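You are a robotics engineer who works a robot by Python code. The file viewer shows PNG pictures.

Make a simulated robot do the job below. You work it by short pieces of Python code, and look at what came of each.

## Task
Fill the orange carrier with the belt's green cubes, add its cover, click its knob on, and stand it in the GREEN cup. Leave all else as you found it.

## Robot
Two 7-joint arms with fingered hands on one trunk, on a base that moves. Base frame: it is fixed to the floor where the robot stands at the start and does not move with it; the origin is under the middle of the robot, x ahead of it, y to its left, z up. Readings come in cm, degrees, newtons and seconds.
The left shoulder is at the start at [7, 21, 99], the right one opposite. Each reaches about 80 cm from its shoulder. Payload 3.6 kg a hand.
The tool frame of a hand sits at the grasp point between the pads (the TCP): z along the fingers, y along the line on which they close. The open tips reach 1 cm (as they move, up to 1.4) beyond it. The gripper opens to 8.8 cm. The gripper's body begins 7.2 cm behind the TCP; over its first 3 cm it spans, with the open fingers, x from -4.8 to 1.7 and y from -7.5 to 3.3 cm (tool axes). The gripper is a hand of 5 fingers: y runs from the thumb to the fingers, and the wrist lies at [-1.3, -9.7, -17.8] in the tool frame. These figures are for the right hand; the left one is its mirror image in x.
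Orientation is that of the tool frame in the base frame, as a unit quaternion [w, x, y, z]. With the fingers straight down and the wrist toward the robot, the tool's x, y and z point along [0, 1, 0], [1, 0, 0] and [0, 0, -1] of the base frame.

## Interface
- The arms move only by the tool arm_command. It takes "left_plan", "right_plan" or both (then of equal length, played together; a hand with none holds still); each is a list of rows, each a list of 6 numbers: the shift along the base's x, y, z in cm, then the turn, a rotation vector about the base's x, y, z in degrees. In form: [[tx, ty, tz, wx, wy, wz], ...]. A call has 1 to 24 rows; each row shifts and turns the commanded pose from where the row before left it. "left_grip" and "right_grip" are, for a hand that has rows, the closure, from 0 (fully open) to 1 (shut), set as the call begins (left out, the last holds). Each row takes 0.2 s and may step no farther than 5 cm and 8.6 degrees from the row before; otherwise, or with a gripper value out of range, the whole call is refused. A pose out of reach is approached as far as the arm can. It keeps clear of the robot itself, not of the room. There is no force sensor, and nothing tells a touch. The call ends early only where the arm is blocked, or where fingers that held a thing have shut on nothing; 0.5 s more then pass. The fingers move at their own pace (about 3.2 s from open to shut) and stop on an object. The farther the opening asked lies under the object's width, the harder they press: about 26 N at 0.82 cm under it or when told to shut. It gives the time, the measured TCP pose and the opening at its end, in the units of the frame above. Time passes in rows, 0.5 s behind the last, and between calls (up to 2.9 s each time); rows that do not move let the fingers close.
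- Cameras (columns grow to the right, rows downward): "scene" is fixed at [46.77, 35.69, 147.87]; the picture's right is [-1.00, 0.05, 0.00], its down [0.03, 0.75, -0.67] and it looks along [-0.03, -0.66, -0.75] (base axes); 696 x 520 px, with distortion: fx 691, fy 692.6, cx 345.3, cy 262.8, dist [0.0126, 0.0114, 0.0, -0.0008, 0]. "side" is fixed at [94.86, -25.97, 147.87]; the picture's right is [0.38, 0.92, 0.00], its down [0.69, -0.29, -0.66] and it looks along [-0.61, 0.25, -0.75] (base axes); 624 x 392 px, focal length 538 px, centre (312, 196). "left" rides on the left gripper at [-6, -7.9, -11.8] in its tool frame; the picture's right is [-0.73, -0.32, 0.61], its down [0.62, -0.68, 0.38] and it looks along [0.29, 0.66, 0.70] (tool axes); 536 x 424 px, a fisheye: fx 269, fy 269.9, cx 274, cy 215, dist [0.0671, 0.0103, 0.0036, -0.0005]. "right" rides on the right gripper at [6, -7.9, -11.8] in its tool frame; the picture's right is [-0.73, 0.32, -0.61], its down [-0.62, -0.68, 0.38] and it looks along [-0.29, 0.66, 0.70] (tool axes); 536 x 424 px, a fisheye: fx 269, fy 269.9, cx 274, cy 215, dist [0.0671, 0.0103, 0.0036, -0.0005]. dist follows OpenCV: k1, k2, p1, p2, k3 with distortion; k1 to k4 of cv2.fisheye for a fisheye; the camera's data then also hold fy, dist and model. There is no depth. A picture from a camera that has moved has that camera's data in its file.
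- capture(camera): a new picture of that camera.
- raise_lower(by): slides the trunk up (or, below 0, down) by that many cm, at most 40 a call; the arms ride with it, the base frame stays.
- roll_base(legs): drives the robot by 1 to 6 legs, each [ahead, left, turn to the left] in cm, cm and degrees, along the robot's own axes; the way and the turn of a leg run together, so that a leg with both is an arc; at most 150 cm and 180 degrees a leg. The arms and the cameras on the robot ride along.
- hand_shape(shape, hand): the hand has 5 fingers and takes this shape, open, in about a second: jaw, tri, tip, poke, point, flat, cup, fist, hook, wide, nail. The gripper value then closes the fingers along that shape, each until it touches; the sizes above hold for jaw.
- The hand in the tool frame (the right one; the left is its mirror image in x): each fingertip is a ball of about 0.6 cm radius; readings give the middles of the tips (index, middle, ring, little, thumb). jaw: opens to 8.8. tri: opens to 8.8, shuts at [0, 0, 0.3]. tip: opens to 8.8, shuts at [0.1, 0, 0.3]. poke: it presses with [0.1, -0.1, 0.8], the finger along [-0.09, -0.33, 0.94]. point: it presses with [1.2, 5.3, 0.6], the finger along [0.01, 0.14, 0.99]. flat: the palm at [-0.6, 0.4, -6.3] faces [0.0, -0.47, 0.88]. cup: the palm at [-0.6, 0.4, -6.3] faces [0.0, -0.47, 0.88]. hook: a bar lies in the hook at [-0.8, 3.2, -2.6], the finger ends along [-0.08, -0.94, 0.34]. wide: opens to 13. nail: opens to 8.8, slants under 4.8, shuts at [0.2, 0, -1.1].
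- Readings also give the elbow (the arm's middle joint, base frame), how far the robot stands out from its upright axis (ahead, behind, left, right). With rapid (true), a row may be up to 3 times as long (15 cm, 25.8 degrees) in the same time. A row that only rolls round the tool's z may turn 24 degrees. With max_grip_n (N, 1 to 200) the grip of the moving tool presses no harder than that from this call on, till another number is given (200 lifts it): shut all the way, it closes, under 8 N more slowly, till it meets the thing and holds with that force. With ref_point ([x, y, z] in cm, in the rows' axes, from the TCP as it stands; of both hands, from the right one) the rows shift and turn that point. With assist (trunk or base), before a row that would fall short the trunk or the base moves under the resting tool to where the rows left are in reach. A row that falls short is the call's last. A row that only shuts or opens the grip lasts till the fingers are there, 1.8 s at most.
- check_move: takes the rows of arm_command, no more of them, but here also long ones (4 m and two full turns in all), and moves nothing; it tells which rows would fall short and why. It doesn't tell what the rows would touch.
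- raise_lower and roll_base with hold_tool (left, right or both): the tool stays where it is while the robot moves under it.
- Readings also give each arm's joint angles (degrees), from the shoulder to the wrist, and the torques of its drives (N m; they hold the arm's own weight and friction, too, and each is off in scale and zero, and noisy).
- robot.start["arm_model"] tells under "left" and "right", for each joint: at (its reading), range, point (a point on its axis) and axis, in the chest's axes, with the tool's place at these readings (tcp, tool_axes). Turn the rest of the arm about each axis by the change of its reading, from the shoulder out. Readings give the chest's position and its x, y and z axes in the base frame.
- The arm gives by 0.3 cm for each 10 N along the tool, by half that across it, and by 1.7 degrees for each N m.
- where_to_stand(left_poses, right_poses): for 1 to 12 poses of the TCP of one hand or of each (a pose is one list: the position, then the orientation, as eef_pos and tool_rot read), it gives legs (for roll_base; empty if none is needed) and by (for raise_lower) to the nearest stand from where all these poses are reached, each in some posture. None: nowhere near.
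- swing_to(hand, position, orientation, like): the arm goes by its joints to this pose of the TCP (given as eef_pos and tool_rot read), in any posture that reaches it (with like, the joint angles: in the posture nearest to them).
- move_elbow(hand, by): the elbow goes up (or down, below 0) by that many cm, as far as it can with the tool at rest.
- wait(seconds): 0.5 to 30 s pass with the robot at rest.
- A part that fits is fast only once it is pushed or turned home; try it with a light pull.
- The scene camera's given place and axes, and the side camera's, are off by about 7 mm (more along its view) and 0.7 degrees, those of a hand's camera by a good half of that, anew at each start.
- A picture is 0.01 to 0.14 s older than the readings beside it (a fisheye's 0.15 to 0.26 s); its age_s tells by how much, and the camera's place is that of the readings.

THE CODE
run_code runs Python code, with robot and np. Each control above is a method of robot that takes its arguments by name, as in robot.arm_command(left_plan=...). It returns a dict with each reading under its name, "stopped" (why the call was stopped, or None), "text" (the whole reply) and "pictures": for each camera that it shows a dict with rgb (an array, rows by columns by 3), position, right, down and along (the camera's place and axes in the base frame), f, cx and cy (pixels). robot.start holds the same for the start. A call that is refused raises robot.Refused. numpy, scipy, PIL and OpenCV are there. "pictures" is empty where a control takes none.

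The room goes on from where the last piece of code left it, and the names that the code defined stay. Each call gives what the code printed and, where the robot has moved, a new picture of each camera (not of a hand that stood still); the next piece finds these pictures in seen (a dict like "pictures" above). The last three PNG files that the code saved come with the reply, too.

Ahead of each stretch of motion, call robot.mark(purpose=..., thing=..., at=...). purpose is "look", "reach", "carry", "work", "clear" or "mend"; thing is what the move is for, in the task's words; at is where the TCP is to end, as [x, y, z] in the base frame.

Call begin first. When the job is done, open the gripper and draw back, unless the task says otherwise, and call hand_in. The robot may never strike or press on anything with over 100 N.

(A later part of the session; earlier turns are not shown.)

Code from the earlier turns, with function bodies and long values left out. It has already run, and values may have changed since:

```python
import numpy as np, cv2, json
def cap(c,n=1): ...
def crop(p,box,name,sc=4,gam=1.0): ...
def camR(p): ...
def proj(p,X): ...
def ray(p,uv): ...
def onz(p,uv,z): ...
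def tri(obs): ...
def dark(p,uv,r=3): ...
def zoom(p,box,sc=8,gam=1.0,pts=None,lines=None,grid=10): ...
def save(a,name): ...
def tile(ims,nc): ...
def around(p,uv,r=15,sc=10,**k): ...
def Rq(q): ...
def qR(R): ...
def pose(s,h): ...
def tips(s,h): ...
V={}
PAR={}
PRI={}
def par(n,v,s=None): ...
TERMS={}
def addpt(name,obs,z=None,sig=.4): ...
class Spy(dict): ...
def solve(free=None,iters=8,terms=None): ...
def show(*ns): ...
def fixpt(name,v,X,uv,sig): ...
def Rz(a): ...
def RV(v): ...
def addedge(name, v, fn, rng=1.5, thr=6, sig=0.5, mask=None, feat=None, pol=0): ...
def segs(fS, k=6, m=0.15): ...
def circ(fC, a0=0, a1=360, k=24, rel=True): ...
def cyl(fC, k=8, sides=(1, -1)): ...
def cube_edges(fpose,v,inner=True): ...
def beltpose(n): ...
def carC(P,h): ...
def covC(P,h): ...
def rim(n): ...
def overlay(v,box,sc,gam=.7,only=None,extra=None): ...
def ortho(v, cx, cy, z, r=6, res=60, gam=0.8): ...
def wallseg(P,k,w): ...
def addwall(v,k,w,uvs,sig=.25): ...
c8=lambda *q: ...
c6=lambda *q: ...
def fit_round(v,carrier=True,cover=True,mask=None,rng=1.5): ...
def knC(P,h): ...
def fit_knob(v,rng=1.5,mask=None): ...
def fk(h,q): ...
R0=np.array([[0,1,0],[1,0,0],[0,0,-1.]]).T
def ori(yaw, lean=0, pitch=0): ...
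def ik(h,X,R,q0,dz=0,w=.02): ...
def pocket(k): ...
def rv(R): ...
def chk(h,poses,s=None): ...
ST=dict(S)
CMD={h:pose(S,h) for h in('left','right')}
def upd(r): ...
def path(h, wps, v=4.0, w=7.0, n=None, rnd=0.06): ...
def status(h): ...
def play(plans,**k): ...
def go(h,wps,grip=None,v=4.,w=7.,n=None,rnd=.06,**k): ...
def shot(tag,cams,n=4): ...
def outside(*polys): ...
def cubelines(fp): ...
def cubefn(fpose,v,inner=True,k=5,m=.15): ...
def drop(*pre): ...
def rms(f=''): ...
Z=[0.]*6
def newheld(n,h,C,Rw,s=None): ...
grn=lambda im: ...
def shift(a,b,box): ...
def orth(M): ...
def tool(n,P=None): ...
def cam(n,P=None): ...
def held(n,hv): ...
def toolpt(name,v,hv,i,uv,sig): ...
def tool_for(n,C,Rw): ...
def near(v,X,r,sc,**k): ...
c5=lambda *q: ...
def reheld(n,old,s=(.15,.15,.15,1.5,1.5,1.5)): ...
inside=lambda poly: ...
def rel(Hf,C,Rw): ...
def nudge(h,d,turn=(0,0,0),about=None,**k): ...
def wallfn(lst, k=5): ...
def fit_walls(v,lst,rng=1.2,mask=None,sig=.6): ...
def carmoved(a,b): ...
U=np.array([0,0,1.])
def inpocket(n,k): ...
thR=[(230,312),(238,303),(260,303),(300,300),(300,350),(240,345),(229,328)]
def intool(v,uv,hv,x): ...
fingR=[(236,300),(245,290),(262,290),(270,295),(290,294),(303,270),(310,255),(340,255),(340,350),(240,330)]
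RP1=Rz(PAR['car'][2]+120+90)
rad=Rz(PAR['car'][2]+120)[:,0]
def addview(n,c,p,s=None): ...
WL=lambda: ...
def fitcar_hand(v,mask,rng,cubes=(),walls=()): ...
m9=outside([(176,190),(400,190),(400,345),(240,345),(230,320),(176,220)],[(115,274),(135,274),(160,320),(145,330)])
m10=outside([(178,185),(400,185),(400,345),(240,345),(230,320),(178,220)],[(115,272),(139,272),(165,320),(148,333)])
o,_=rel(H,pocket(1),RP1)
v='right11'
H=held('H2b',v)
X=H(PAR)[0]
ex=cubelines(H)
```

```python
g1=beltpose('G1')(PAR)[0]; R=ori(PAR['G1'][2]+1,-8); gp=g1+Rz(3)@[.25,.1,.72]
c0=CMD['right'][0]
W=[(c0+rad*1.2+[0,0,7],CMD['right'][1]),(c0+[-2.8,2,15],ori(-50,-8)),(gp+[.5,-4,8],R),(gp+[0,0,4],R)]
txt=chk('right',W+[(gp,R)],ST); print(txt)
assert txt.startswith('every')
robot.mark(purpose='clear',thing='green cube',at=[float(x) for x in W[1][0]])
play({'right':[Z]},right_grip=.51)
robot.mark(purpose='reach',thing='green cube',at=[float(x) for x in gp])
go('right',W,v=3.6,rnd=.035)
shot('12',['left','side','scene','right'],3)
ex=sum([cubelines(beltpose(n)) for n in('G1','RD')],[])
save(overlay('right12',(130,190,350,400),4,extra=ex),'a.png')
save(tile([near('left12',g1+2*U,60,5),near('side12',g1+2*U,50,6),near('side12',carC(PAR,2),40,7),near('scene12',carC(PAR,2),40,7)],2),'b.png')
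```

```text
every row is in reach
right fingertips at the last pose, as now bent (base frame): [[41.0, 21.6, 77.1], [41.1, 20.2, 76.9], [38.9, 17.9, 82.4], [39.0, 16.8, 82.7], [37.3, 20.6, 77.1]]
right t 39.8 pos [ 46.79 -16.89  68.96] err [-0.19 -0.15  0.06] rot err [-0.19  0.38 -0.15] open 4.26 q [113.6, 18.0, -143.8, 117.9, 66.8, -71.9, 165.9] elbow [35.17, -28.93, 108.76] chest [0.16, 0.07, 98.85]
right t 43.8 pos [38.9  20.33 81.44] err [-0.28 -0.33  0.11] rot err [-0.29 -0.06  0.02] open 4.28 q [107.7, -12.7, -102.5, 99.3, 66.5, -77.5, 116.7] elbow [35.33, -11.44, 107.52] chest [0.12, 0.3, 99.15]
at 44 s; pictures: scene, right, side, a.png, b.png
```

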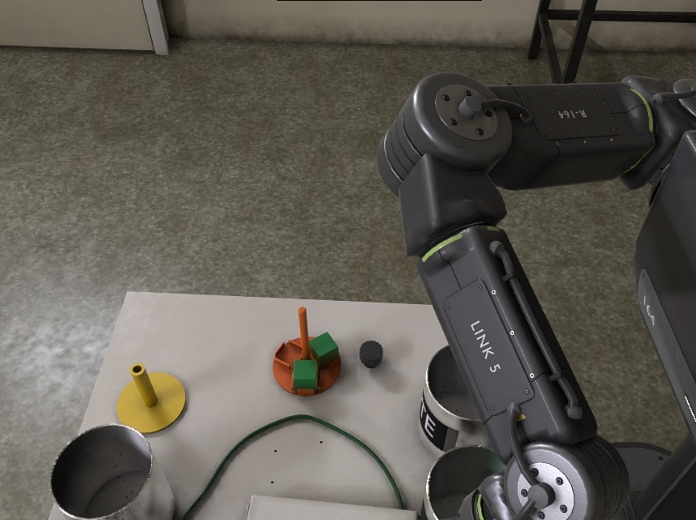

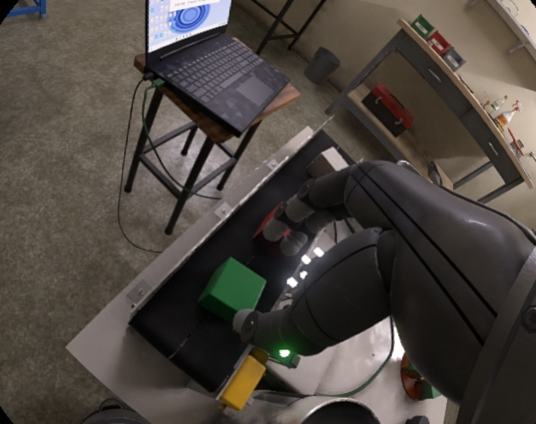

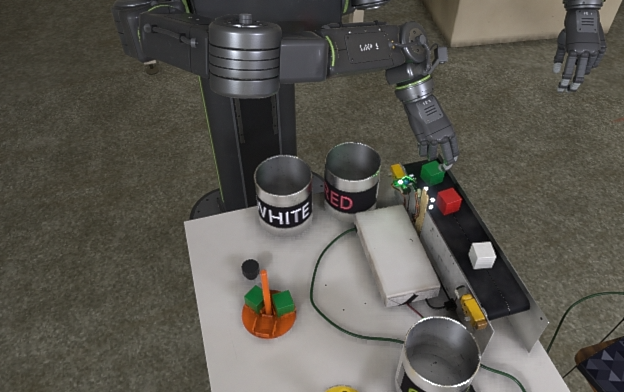

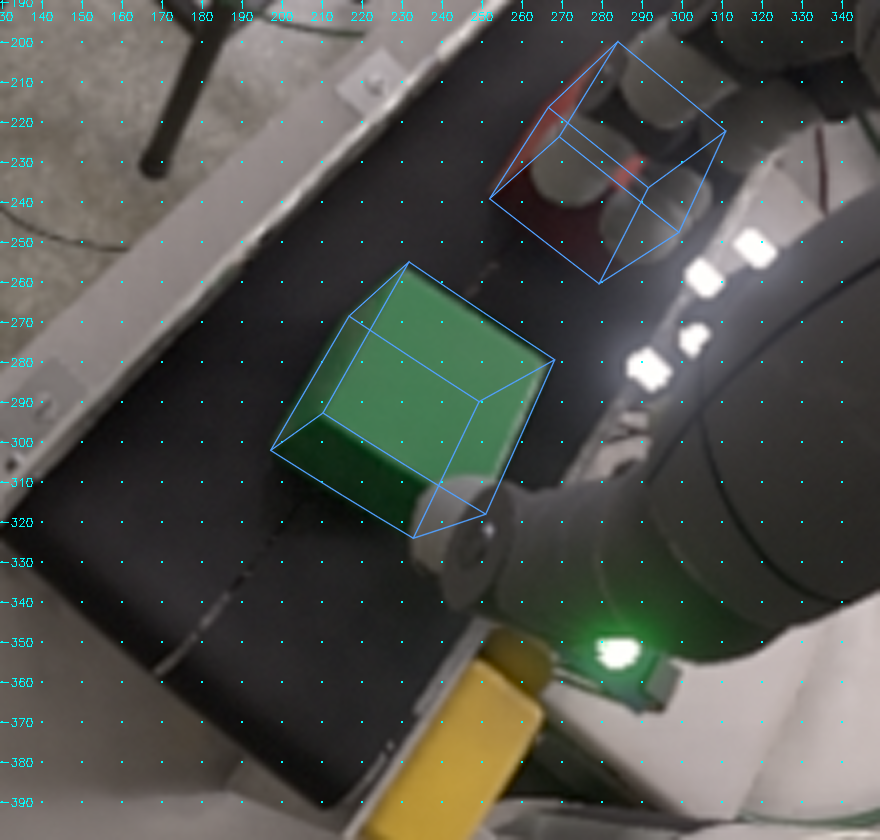

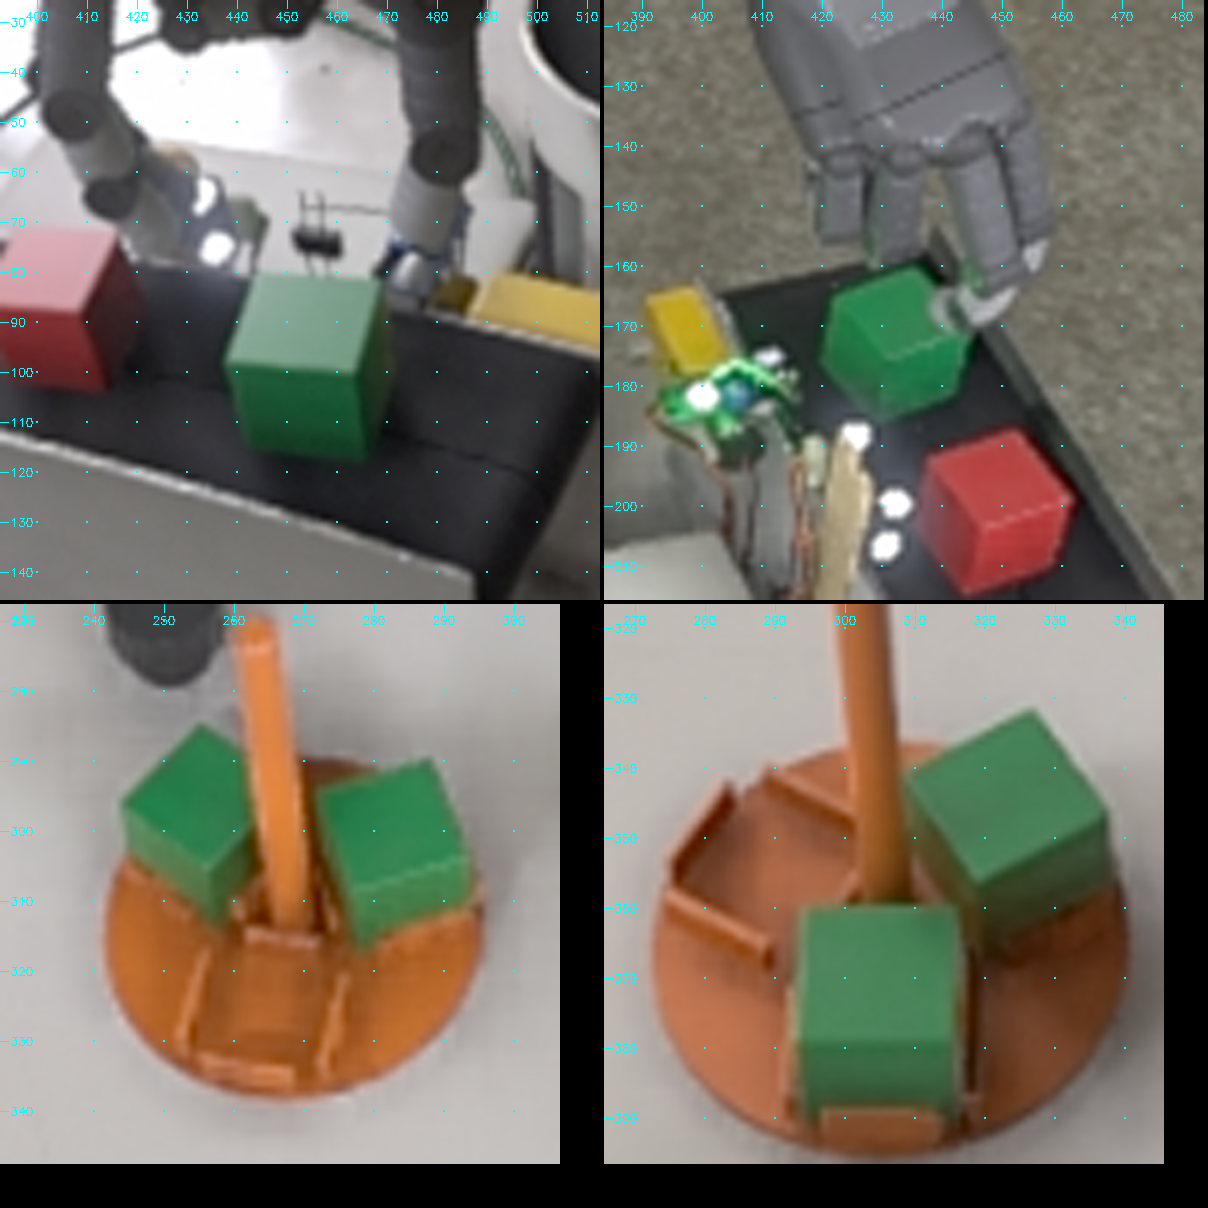

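```python
class Alias:
    def __init__(s,P,m): s.P=P; s.m=m
    def __getitem__(s,k): return s.P[s.m.get(k,k)]
    def __contains__(s,k): return s.m.get(k,k) in s.P
NRET=[0]
def retire(*names):
    NRET[0]+=1; m={n:'old%d_%s'%(NRET[0],n) for n in names}
    for n,o in m.items(): PAR[o]=PAR[n].copy(); PRI[o]=(PRI[n][0].copy(),PRI[n][1].copy())
    for k,f in list(TERMS.items()):
        s=Spy(PAR); s.used=set(); f(s)
        if s.used&set(names):
            g=(lambda P,f=f:f(Alias(P,m))); g.c=getattr(f,'c',2.5); TERMS[k]=g
retire('car','P0')
par('P1',[0]*6,[.1,.1,.05,.5,.5,2]); PRI['P0']=(np.zeros(6),np.array([.1,.1,.05,.5,.5,2]))
def rimmask(v):
    # keep only rim points that no cube, wall or post hides
    c=cam(v); polys=[]
    for k in range(3):
        Q=Rz(PAR['car'][2]+120*k); pts=[pocket(k)+Q@[sx*1.85,sy*1.85,z] for sx in(-1,1) for sy in(-1,1) for z in(-1.2,1.6)]
        polys.append(cv2.convexHull(proj(c,pts).astype(np.float32))[:,0])
    return outside(*polys)
def fitcar_fixed(tag,cubes,rng=1.5,masks={}):
    for c in('scene','side'):
        v=c+tag; m0=masks.get(c,lambda e:True); rm=rimmask(v)
        addedge('carF',v,circ(lambda P:(carC(P,P['card'][1]),P['card'][0]),90,270,24),rng,mask=lambda e:rm(e) and m0(e))
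        addedge('carN',v,circ(lambda P:(carC(P,P['carb'][0]),P['card'][0]),-80,80,20),rng,mask=m0)
        addedge('carP',v,cyl(lambda P:(carC(P,7.5),carC(P,12),P['card'][2])),rng,mask=m0)
def w2(v,box0,sc,*q): return [(box0[0]+(x+.5)/sc-.5,box0[1]+(y+.5)/sc-.5) for x,y in q]
for it in range(3):
    fitcar_fixed('12',[],2 if it==0 else 1.5)
    addedge('G1','right12',cubefn(beltpose('G1'),'right12',inner=False),3 if it==0 else 1.5,mask=outside(thR),thr=5)
    solve(free=['car','v_right12'])
show('car','old1_car','v_right12'); rms('12')
t,_=tool('right12'); d=gp+[0,-.05,0]-t; print(d)
nudge('right',d,v=1.4)
play({'right':[Z]},right_grip=1.,max_grip_n=10); print(ST['right_fingertips'])
shot('13',['left','side','right'],3)
newheld('H1','right',g1,Rz(2)); H=held('H1','right13')
for it in range(3):
    addedge('RD','left13',cubefn(beltpose('RD'),'left13',k=4,m=.2),2 if it==0 else 1.2,mask=lambda e:e[0]<410)
    addedge('H1','right13',cubefn(H,'right13',k=7,m=.1),4.5 if it==0 else 1.5,mask=outside(fingR),thr=4)
    addedge('H1','left13',cubefn(H,'left13',k=4),2,mask=lambda e:e[0]<465,thr=5)
    solve(free=['H1','v_right13','v_left13'])
show('H1','v_right13'); rms('13'); print(rv(H(PAR)[1]))
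save(tile([near('right13',H(PAR)[0],55,5),near('left13',H(PAR)[0],55,5)],2),'c.png')
```

```text
car [ 48.91 -15.64  90.  ] +- [  0.01   0.01 100.  ]
card [ 4.63  0.39  0.49 12.69] +- [0.01 0.03 0.   0.05]
carb [0.04] +- [0.03]
v_right12 [-0.01 -0.01 -0.    0.08 -0.05  0.  ] +- [0.08 0.08 0.08 0.03 0.02 0.05]
old1_car [ 48.96 -15.83  87.96] +- None
{'carF@scene12': 0.0, 'carN@scene12': 0.3, 'carP@scene12': 0.3, 'carF@side12': 0.6, 'carN@side12': 0.5, 'carP@side12': 0.5, 'G1@right12': 0.4}
[ 0.2   0.33 -4.11]
right t 45.0 pos [39.22 20.93 77.4 ] err [-0.16 -0.06  0.19] rot err [-0.29 -0.06  0.02] open 4.28 q [97.9, -13.3, -102.8, 97.2, 57.7, -80.6, 115.8] elbow [35.75, -11.22, 102.31] chest [0.15, 0.25, 98.96]
right t 46.9 pos [39.21 20.92 77.39] err [-0.17 -0.07  0.18] rot err [-0.37 -0.15  0.01] open 2.46 q [97.9, -13.3, -102.8, 97.2, 57.7, -80.6, 115.8] elbow [35.75, -11.22, 102.31] chest [0.15, 0.24, 98.96]
[[0.81, 1.76, 0.31], [-0.81, 1.75, 0.28], [-2.13, -0.63, -5.05], [-3.01, -0.65, -5.68], [0.01, -2.09, 0.11]]
v_right13 [-0.   -0.   -0.    0.04  0.02 -0.03] +- [0.08 0.08 0.08 0.04 0.06 0.06]
H1 [-0.52 -0.22  0.69 -0.48  0.54  0.16] +- [0.03 0.05 0.07 0.27 0.61 0.31]
{'RD@left13': 0.4, 'H1@right13': 0.6, 'H1@left13': 0.7}
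[-0.49  0.53  2.15]
at 47 s; pictures: scene, right, side, c.png
```

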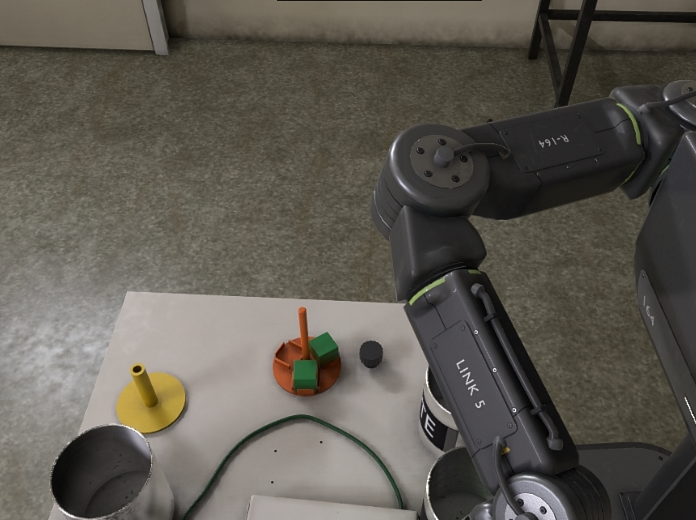

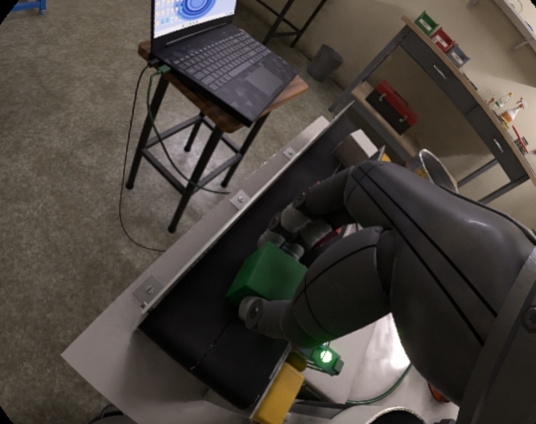

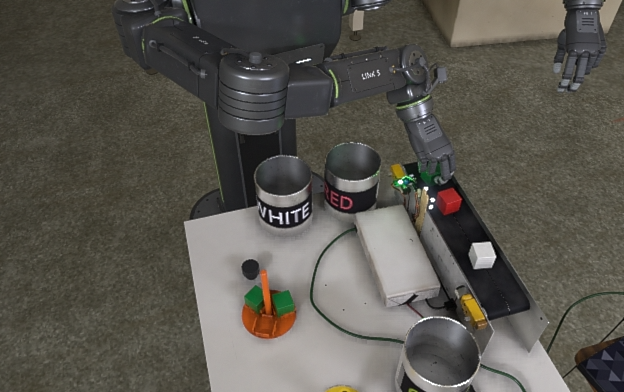

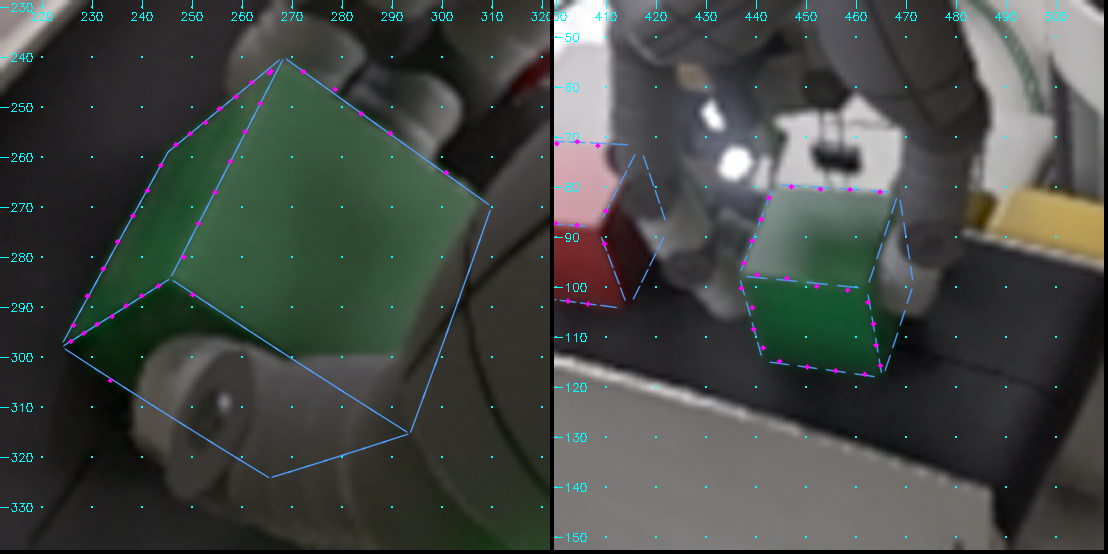

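```python
PAR['car'][2]=88.; PRI['car']=(PAR['car'].copy(),np.array([5,5,1.5]))
RP2=Rz(PAR['car'][2]+240+90); rad=Rz(PAR['car'][2]+240)[:,0]
PAR['H1'][2]+=.1
t,R=tool_for('H1',pocket(2),RP2); print(t,rv(R@R0.T))
c0=CMD['right'][0]
W=[(c0+[0,0,7.5],CMD['right'][1]),(t+rad*2.2+[0,1,16],R),(t+rad*1.5+[0,0,8],R),(t+[.05,.05,2.0],R)]
txt=chk('right',W+[(t,R)],ST); print(txt); assert txt.startswith('every')
robot.mark(purpose='carry',thing='green cube',at=[float(x) for x in t])
go('right',W,v=3.5,w=7.5,rnd=.03)
shot('14',['side','scene','right'])
ex=cubelines(held('H1','right14'))+WL(); X=carC(PAR,2)
save(near('right14',X,100,5,extra=ex),'a.png')
save(tile([near('scene14',X,45,6,extra=ex),near('side14',X,38,7,extra=ex)],2),'b.png')
```

```text
[ 50.94 -16.67  68.83] [ 7.68  3.62 60.  ]
every row is in reach
right fingertips at the last pose, as now bent (base frame): [[51.1, -14.8, 68.5], [52.4, -15.6, 68.3], [53.0, -18.6, 73.4], [53.8, -19.2, 73.9], [49.8, -18.5, 68.5]]
right t 51.5 pos [ 50.59 -16.78  70.96] err [-0.4  -0.16  0.13] rot err [-0.37 -0.09 -0.05] open 2.4 q [86.0, 55.1, -103.7, 98.4, 109.4, -40.9, -27.0] elbow [26.72, -44.68, 96.5] chest [0.05, 0.04, 98.82]
at 51 s; pictures: scene, right, side, a.png, b.png
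```

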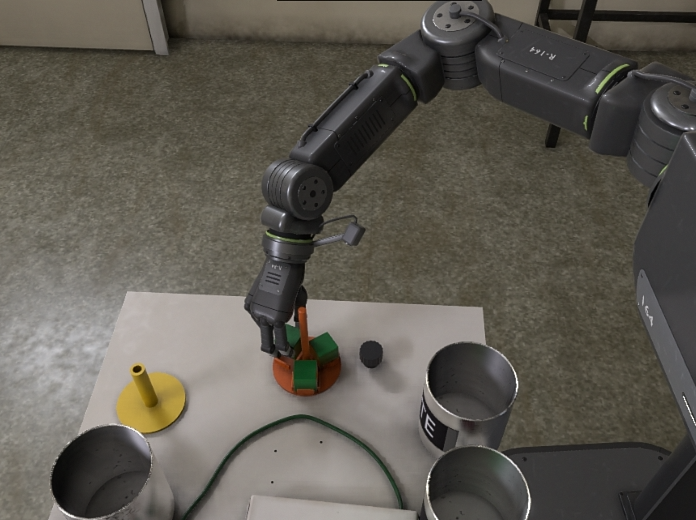

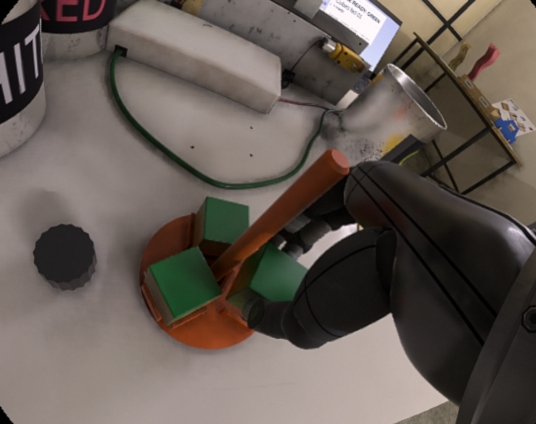

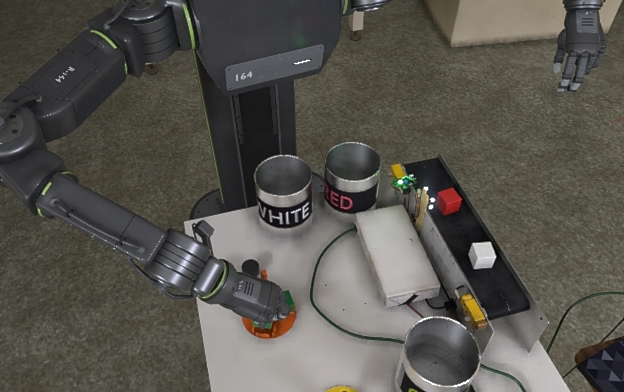

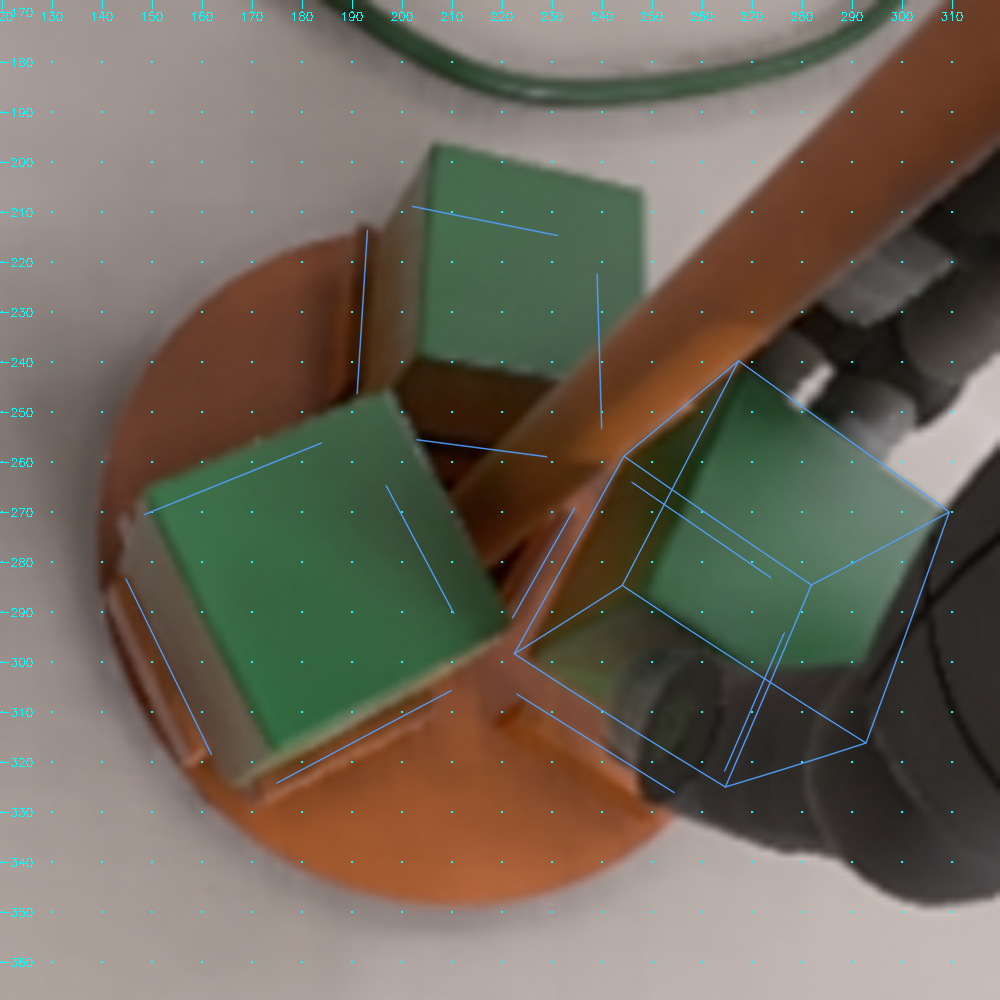

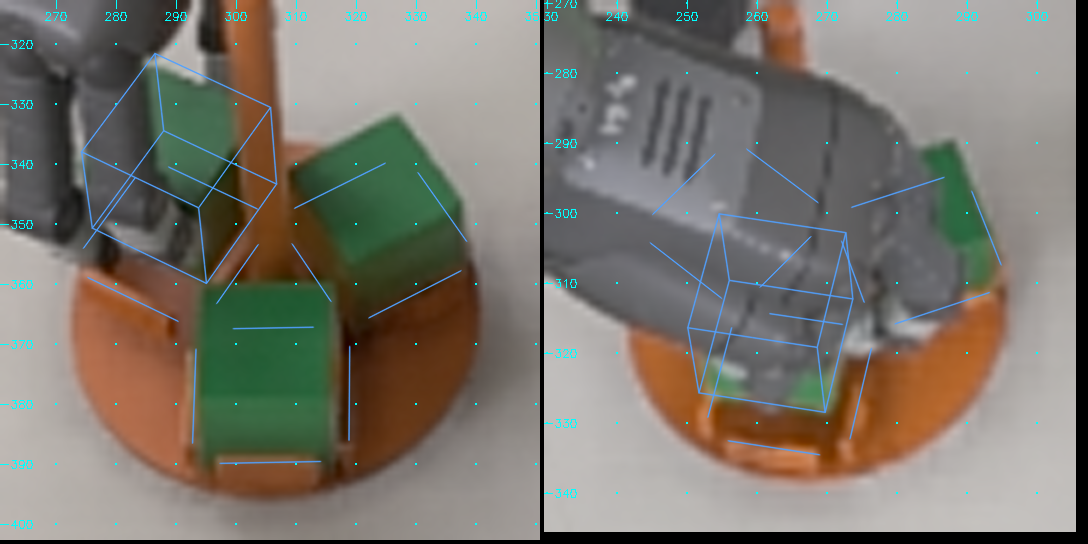

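```python
v='right14'; print(ST['right_fingertips'],shift(V['scene12']['rgb'],V['scene14']['rgb'],(268,372,345,398)))
for k in('d1','d2','d3'): addpt(k,{v:dark(V[v],proj(cam(v),PAR[k])[0],4)},sig=.4)
m14=outside([(186,185),(400,185),(400,345),(245,345),(235,320),(186,225)],[(125,276),(146,276),(170,322),(153,335)])
reheld('H1b','H1',(.3,.3,.3,3,3,3)); H=held('H1b',v)
def corner(name,v,Hf,sg,uv,sig=.8):
    def f(P):
        C,R=Hf(P); return (proj(cam(v,P),C+R@(np.array(sg)*(P['a'][0]/2-.04)))[0]-np.array(uv))/sig
    TERMS[name+'@'+v]=f
def snap(name,v,Hf,uvs,sig=.8):
    C,R=Hf(PAR); SG=[(a,b,c) for a in(-1,1) for b in(-1,1) for c in(-1,1)]; q=proj(cam(v),[C+R@np.array(s)*1.5 for s in SG])
    for i,uv in enumerate(uvs): corner(name+'c%d'%i,v,Hf,SG[np.argmin(np.linalg.norm(q-uv,axis=1))],uv,sig)
snap('H1b',v,H,[(269.5,241),(248,287),(225,299)],1.5)
for it in range(4):
    fitcar_hand(v,m14,4 if it==0 else 1.8,[],[(0,'p'),(1,'p'),(1,'o')])
    if it:
        addedge('P1',v,cubefn(inpocket('P1',1),v,inner=False),2,sig=.7)
        addedge('P0',v,cubefn(inpocket('P0',0),v),2,sig=.7,mask=lambda e:e[1]<222 or (e[1]<244 and e[0]<228))
        addedge('P1','scene12',cubefn(inpocket('P1',1),'scene12'),1.3,mask=lambda e:e[1]<357)
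        addedge('P0','scene12',cubefn(inpocket('P0',0),'scene12'),1.3,mask=lambda e:e[1]<381)
    solve(free=['v_'+v,'car','P0','P1','H1b'])
    addedge('H1b',v,cubefn(H,v,k=7,m=.1),2.5 if it==0 else 1.5,mask=outside(np.array(fingR)+[2,2],[(240,250),(270,230),(272,242),(246,263)]),thr=4)
    addedge('H1b','scene14',cubefn(H,'scene14',k=6),1.5,mask=inside([(286,319),(298,319),(299,360),(293,360),(290,345),(288,335)]),thr=4)
    addedge('H1b','side14',cubefn(H,'side14',k=10,m=.05,inner=False),1.5,mask=lambda e:e[1]>323 and not 258<e[0]<266,feat=grn,thr=4)
    solve(free=['v_'+v,'car','P0','P1','H1b'])
show('v_'+v,'H1','car','P0','P1'); rms('14')
RP2=Rz(PAR['car'][2]+240+90); rel(H,pocket(2),RP2); X=H(PAR)[0]
save(near(v,carC(PAR,2),100,5,gam=.55),'a.png')
save(tile([near('scene14',X,27,10),near('side14',X,27,10),zoom(V[v],(310,0,410,80),6,1.5),zoom(V['right12'],(140,0,240,60),6,1.5)],2),'b.png')
```

```text
[[0.81, 1.76, 0.31], [-0.8, 1.65, 0.39], [-2.13, -0.36, -5.49], [-3.14, -0.54, -6.06], [-0.09, -1.96, 0.18]] (array([-0.09, -0.55], dtype=float32), 0.979)
car [ 48.9  -15.64  86.81] +- [0.01 0.01 0.22]
card [ 4.63  0.39  0.49 12.69] +- [0.01 0.03 0.   0.05]
carb [0.04] +- [0.03]
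P0 [-0.04 -0.02  0.02  0.07  0.05 -0.32] +- [0.02 0.02 0.02 0.4  0.44 0.66]
P1 [-0.03  0.03  0.02 -0.14  0.06  2.22] +- [0.01 0.01 0.03 0.37 0.39 0.62]
H1 [-0.52 -0.22  0.79 -0.48  0.54  0.16] +- [0.03 0.05 0.07 0.27 0.61 0.31]
v_right14 [ 0.03  0.02 -0.02  0.06  0.06  0.01] +- [0.06 0.06 0.06 0.01 0.01 0.03]
H1b [-0.61 -0.19  0.79  2.06  1.05  2.66] +- [0.01 0.02 0.03 0.29 0.54 0.33]
{'d1@right14': 0.3, 'd2@right14': 0.2, 'd3@right14': 0.3, 'H1bc0@right14': 0.5, 'H1bc1@right14': 0.4, 'H1bc2@right14': 0.0, 'carF@right14': 0.4, 'carN@right14': 0.4, 'carP@right14': 1.2, 'H1b@right14': 0.4, 'H1b@scene14': 1.0, 'H1b@side14': 0.7, 'walls@right14': 0.6, 'P1@right14': 0.9, 'P0@right14': 1.0}
offset [-0.15 -0.02  2.13] turn [0.61 2.34 3.63]
at 51 s; pictures: a.png, b.png
```

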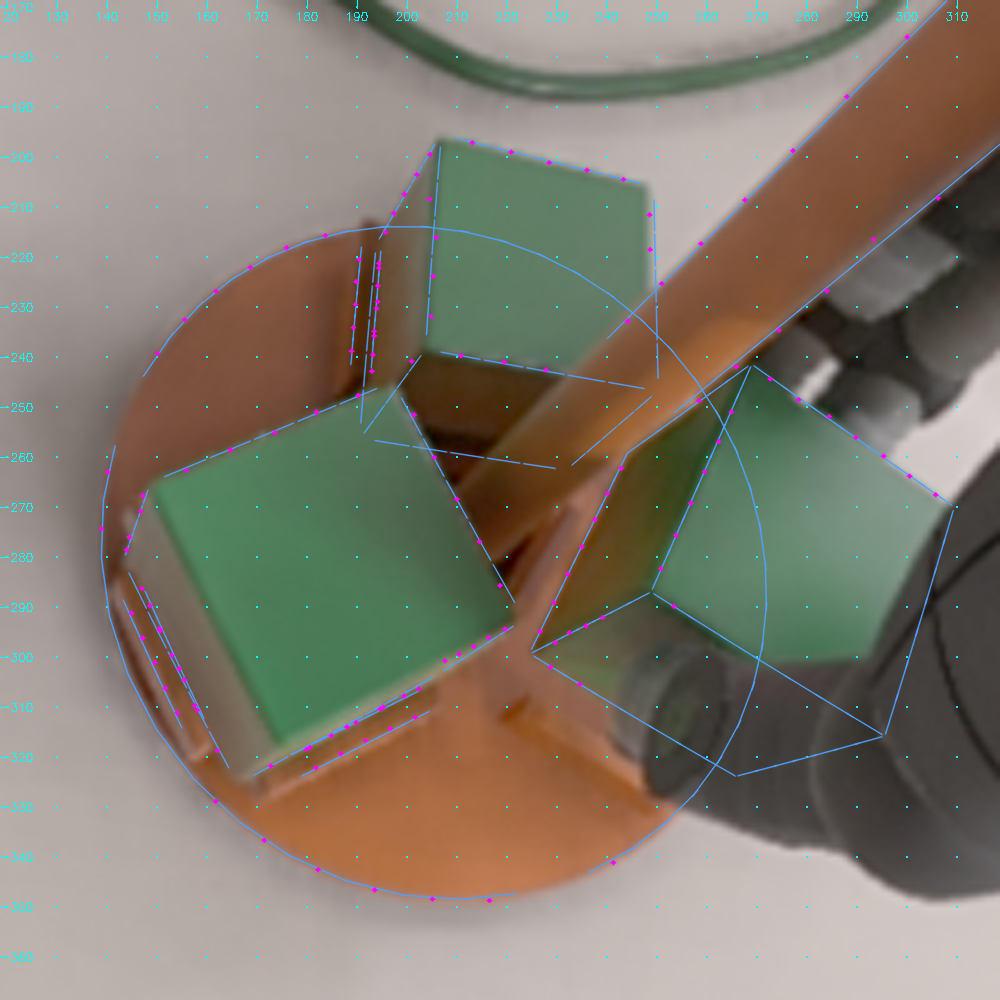

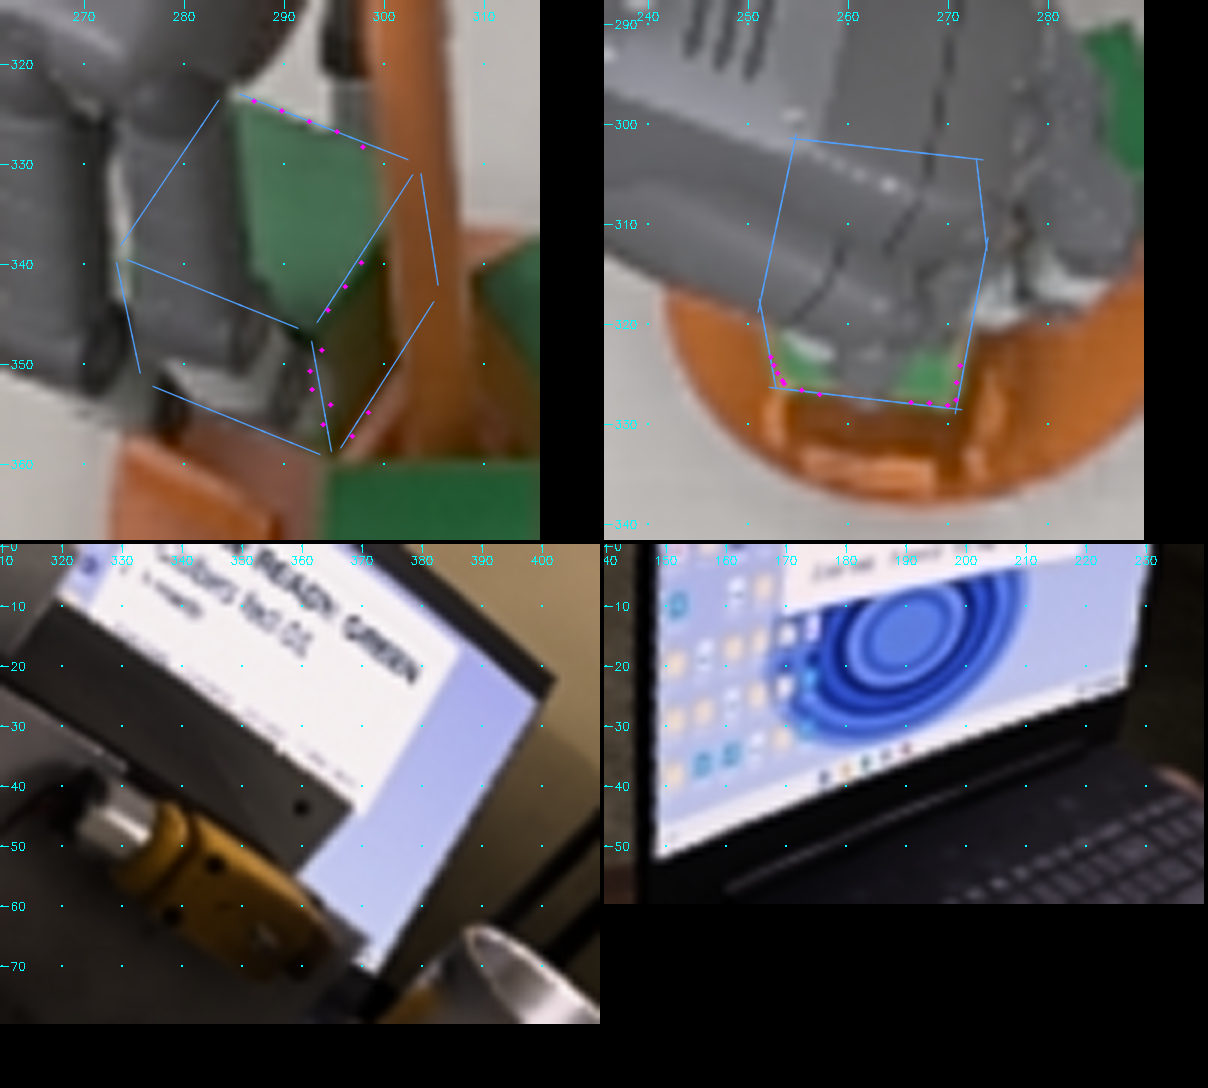

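```python
nudge('right',[.18,0,-1.05],(-.45,-1.7,-3.3),about=X,n=3)
shot('15',['side','scene','right']); v='right15'
for k in('d1','d2','d3'): addpt(k,{v:dark(V[v],proj(cam(v),PAR[k])[0],4)},sig=.4)
m15=outside([(188,175),(400,175),(400,345),(245,345),(235,320),(188,222)],[(125,268),(150,268),(174,320),(157,335)])
reheld('H1c','H1b',(.05,.05,.05,.7,.7,.7)); H=held('H1c',v)
for it in range(3):
    fitcar_hand(v,m15,4 if it==0 else 1.8,[('P1',1)],[(0,'p'),(1,'o')])
    solve(free=['v_'+v])
    addedge('H1c',v,cubefn(H,v,k=7,m=.1),1.5,mask=outside(np.array(fingR)+[2,2],[(240,250),(270,230),(272,242),(246,263)]),thr=4)
    addedge('H1c','scene15',cubefn(H,'scene15',k=6),1.5,mask=inside([(284,319),(298,319),(299,358),(293,358),(290,345),(286,335)]),thr=4)
    addedge('H1c','side15',cubefn(H,'side15',k=10,m=.05,inner=False),1.5,mask=lambda e:e[1]>327 and not 257<e[0]<266,feat=grn,thr=4)
    solve(free=['v_'+v,'H1c'])
show('v_'+v,'H1c'); rms('15')
rel(H,pocket(2),RP2); rel(held('H1b',v),pocket(2),RP2); X=H(PAR)[0]
save(near(v,carC(PAR,2),100,5,gam=.55),'a.png')
save(tile([near('scene15',X,27,10),near('side15',X,27,10)],2),'b.png')
```

```text
right t 52.6 pos [ 50.88 -16.67  69.86] err [-0.28 -0.07  0.1 ] rot err [-0.03 -0.18  0.09] open 2.45 q [85.7, 55.4, -105.4, 100.0, 104.2, -36.3, -21.6] elbow [26.71, -44.54, 96.48] chest [0.03, 0.03, 98.83]
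v_right15 [-0.02  0.02  0.01 -0.01  0.07 -0.05] +- [0.06 0.06 0.06 0.01 0.01 0.02]
H1c [-0.55 -0.27  0.74  1.28  1.42  2.14] +- [0.01 0.02 0.03 0.36 0.46 0.35]
{'d1@right15': 0.3, 'd2@right15': 0.0, 'd3@right15': 0.3, 'carF@right15': 0.5, 'carN@right15': 0.7, 'carP@right15': 1.3, 'H1c@right15': 1.1, 'H1c@scene15': 1.3, 'H1c@side15': 0.7, 'P1@right15': 0.7, 'walls@right15': 0.9}
offset [-0.01  0.03  1.04] turn [-0.28  0.1  -0.02]
offset [0.08 0.07 1.  ] turn [0.46 0.53 0.51]
at 53 s; pictures: scene, right, side, a.png, b.png
```

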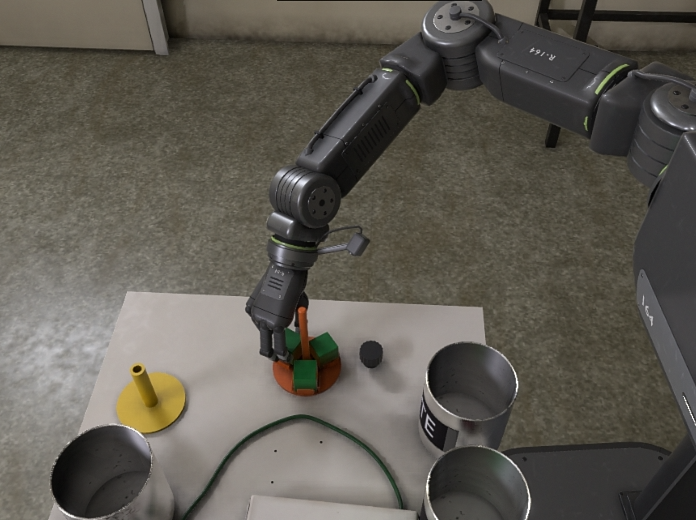

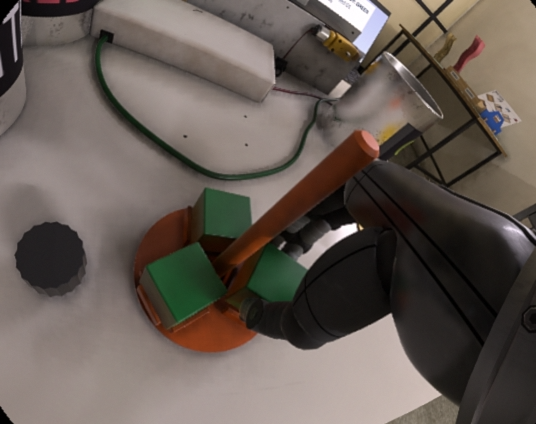

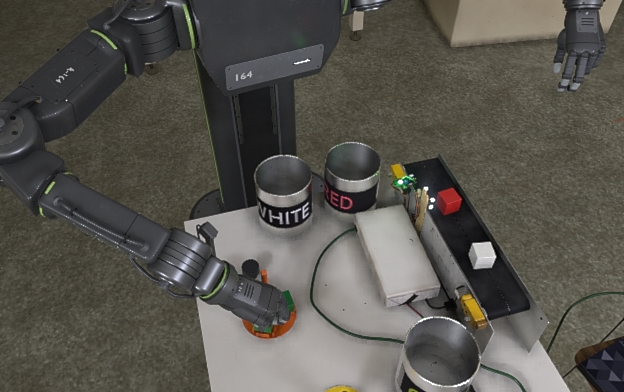

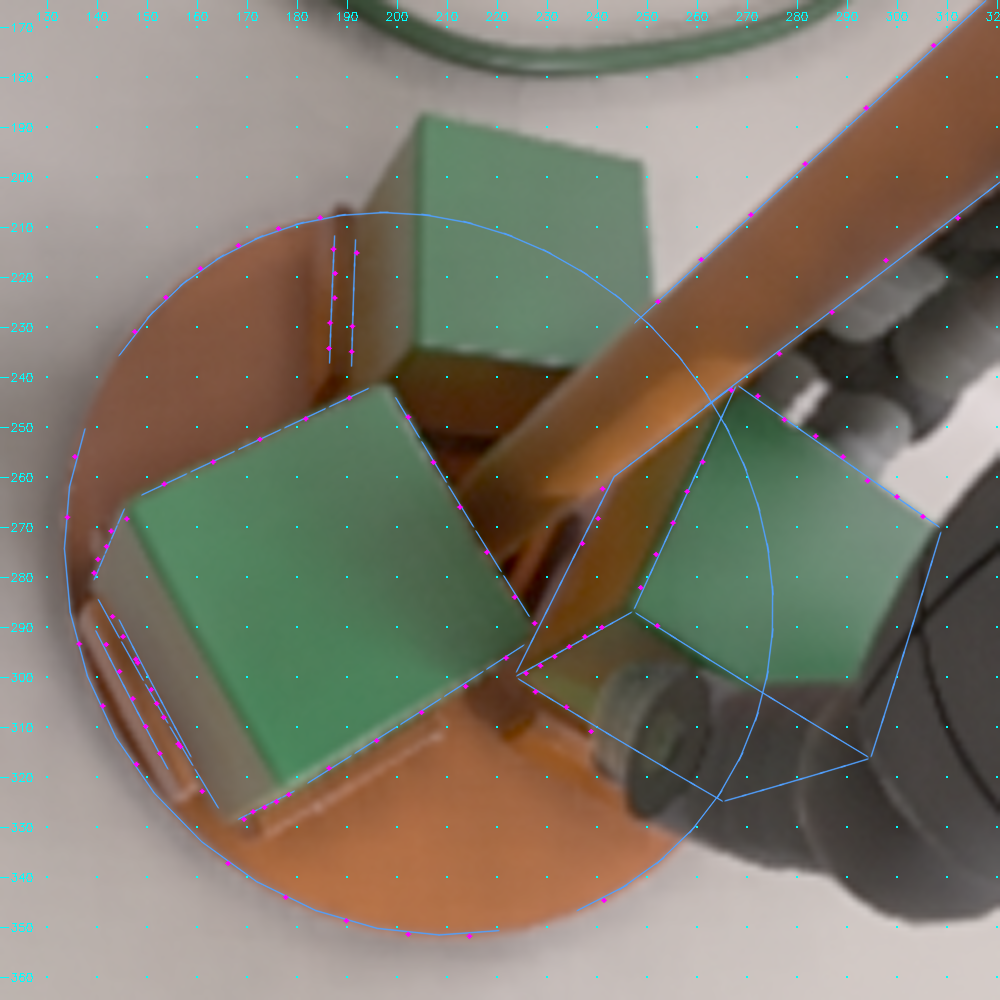

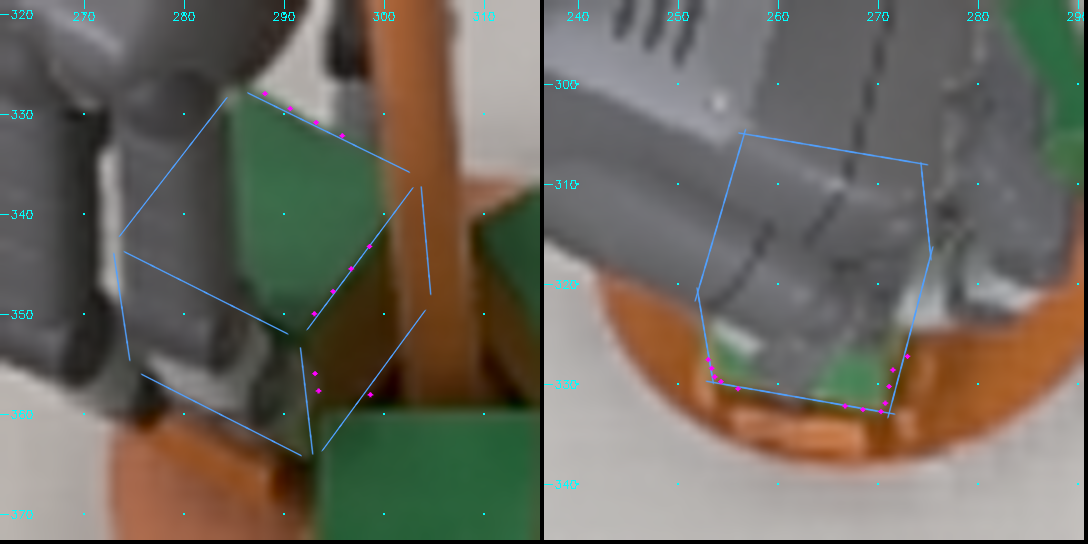

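```python
nudge('right',[-.03,-.05,-1.0],n=4)
shot('16',['side','scene','right'],3); v='right16'
for k in('d1','d2','d3'): addpt(k,{v:dark(V[v],proj(cam(v),PAR[k])[0],4)},sig=.4)
addedge('knT',v,circ(lambda P:(knC(P,P['knobd'][1]),P['knobd'][0]),100,260,30),3.5,sig=1.)
solve(free=['v_'+v])
H=held('H1b',v); rel(H,pocket(2),RP2); X=H(PAR)[0]
print(shift(V['right15']['rgb'],V[v]['rgb'],(270,250,310,300)),shift(V['side15']['rgb'],V['side16']['rgb'],(272,326,298,342)))
ex=cubelines(H)+WL()
save(tile([near('scene16',X,27,10,extra=ex),near('side16',X,27,10,extra=ex),near(v,X,54,5,extra=ex,gam=.55)],2),'b.png')
```

```text
right t 53.7 pos [ 50.89 -16.84  68.76] err [-0.24 -0.19 -0.  ] rot err [-0.06 -0.29  0.08] open 2.48 q [84.3, 55.1, -105.3, 99.1, 104.1, -35.4, -22.5] elbow [27.01, -44.53, 96.28] chest [0.03, 0.03, 98.83]
offset [0.12 0.04 0.2 ] turn [0.52 0.4  0.49]
(array([ 0.06, -0.63], dtype=float32), 0.997) (array([-0.3,  0.8], dtype=float32), 0.975)
at 54 s; pictures: scene, right, side, b.png
```

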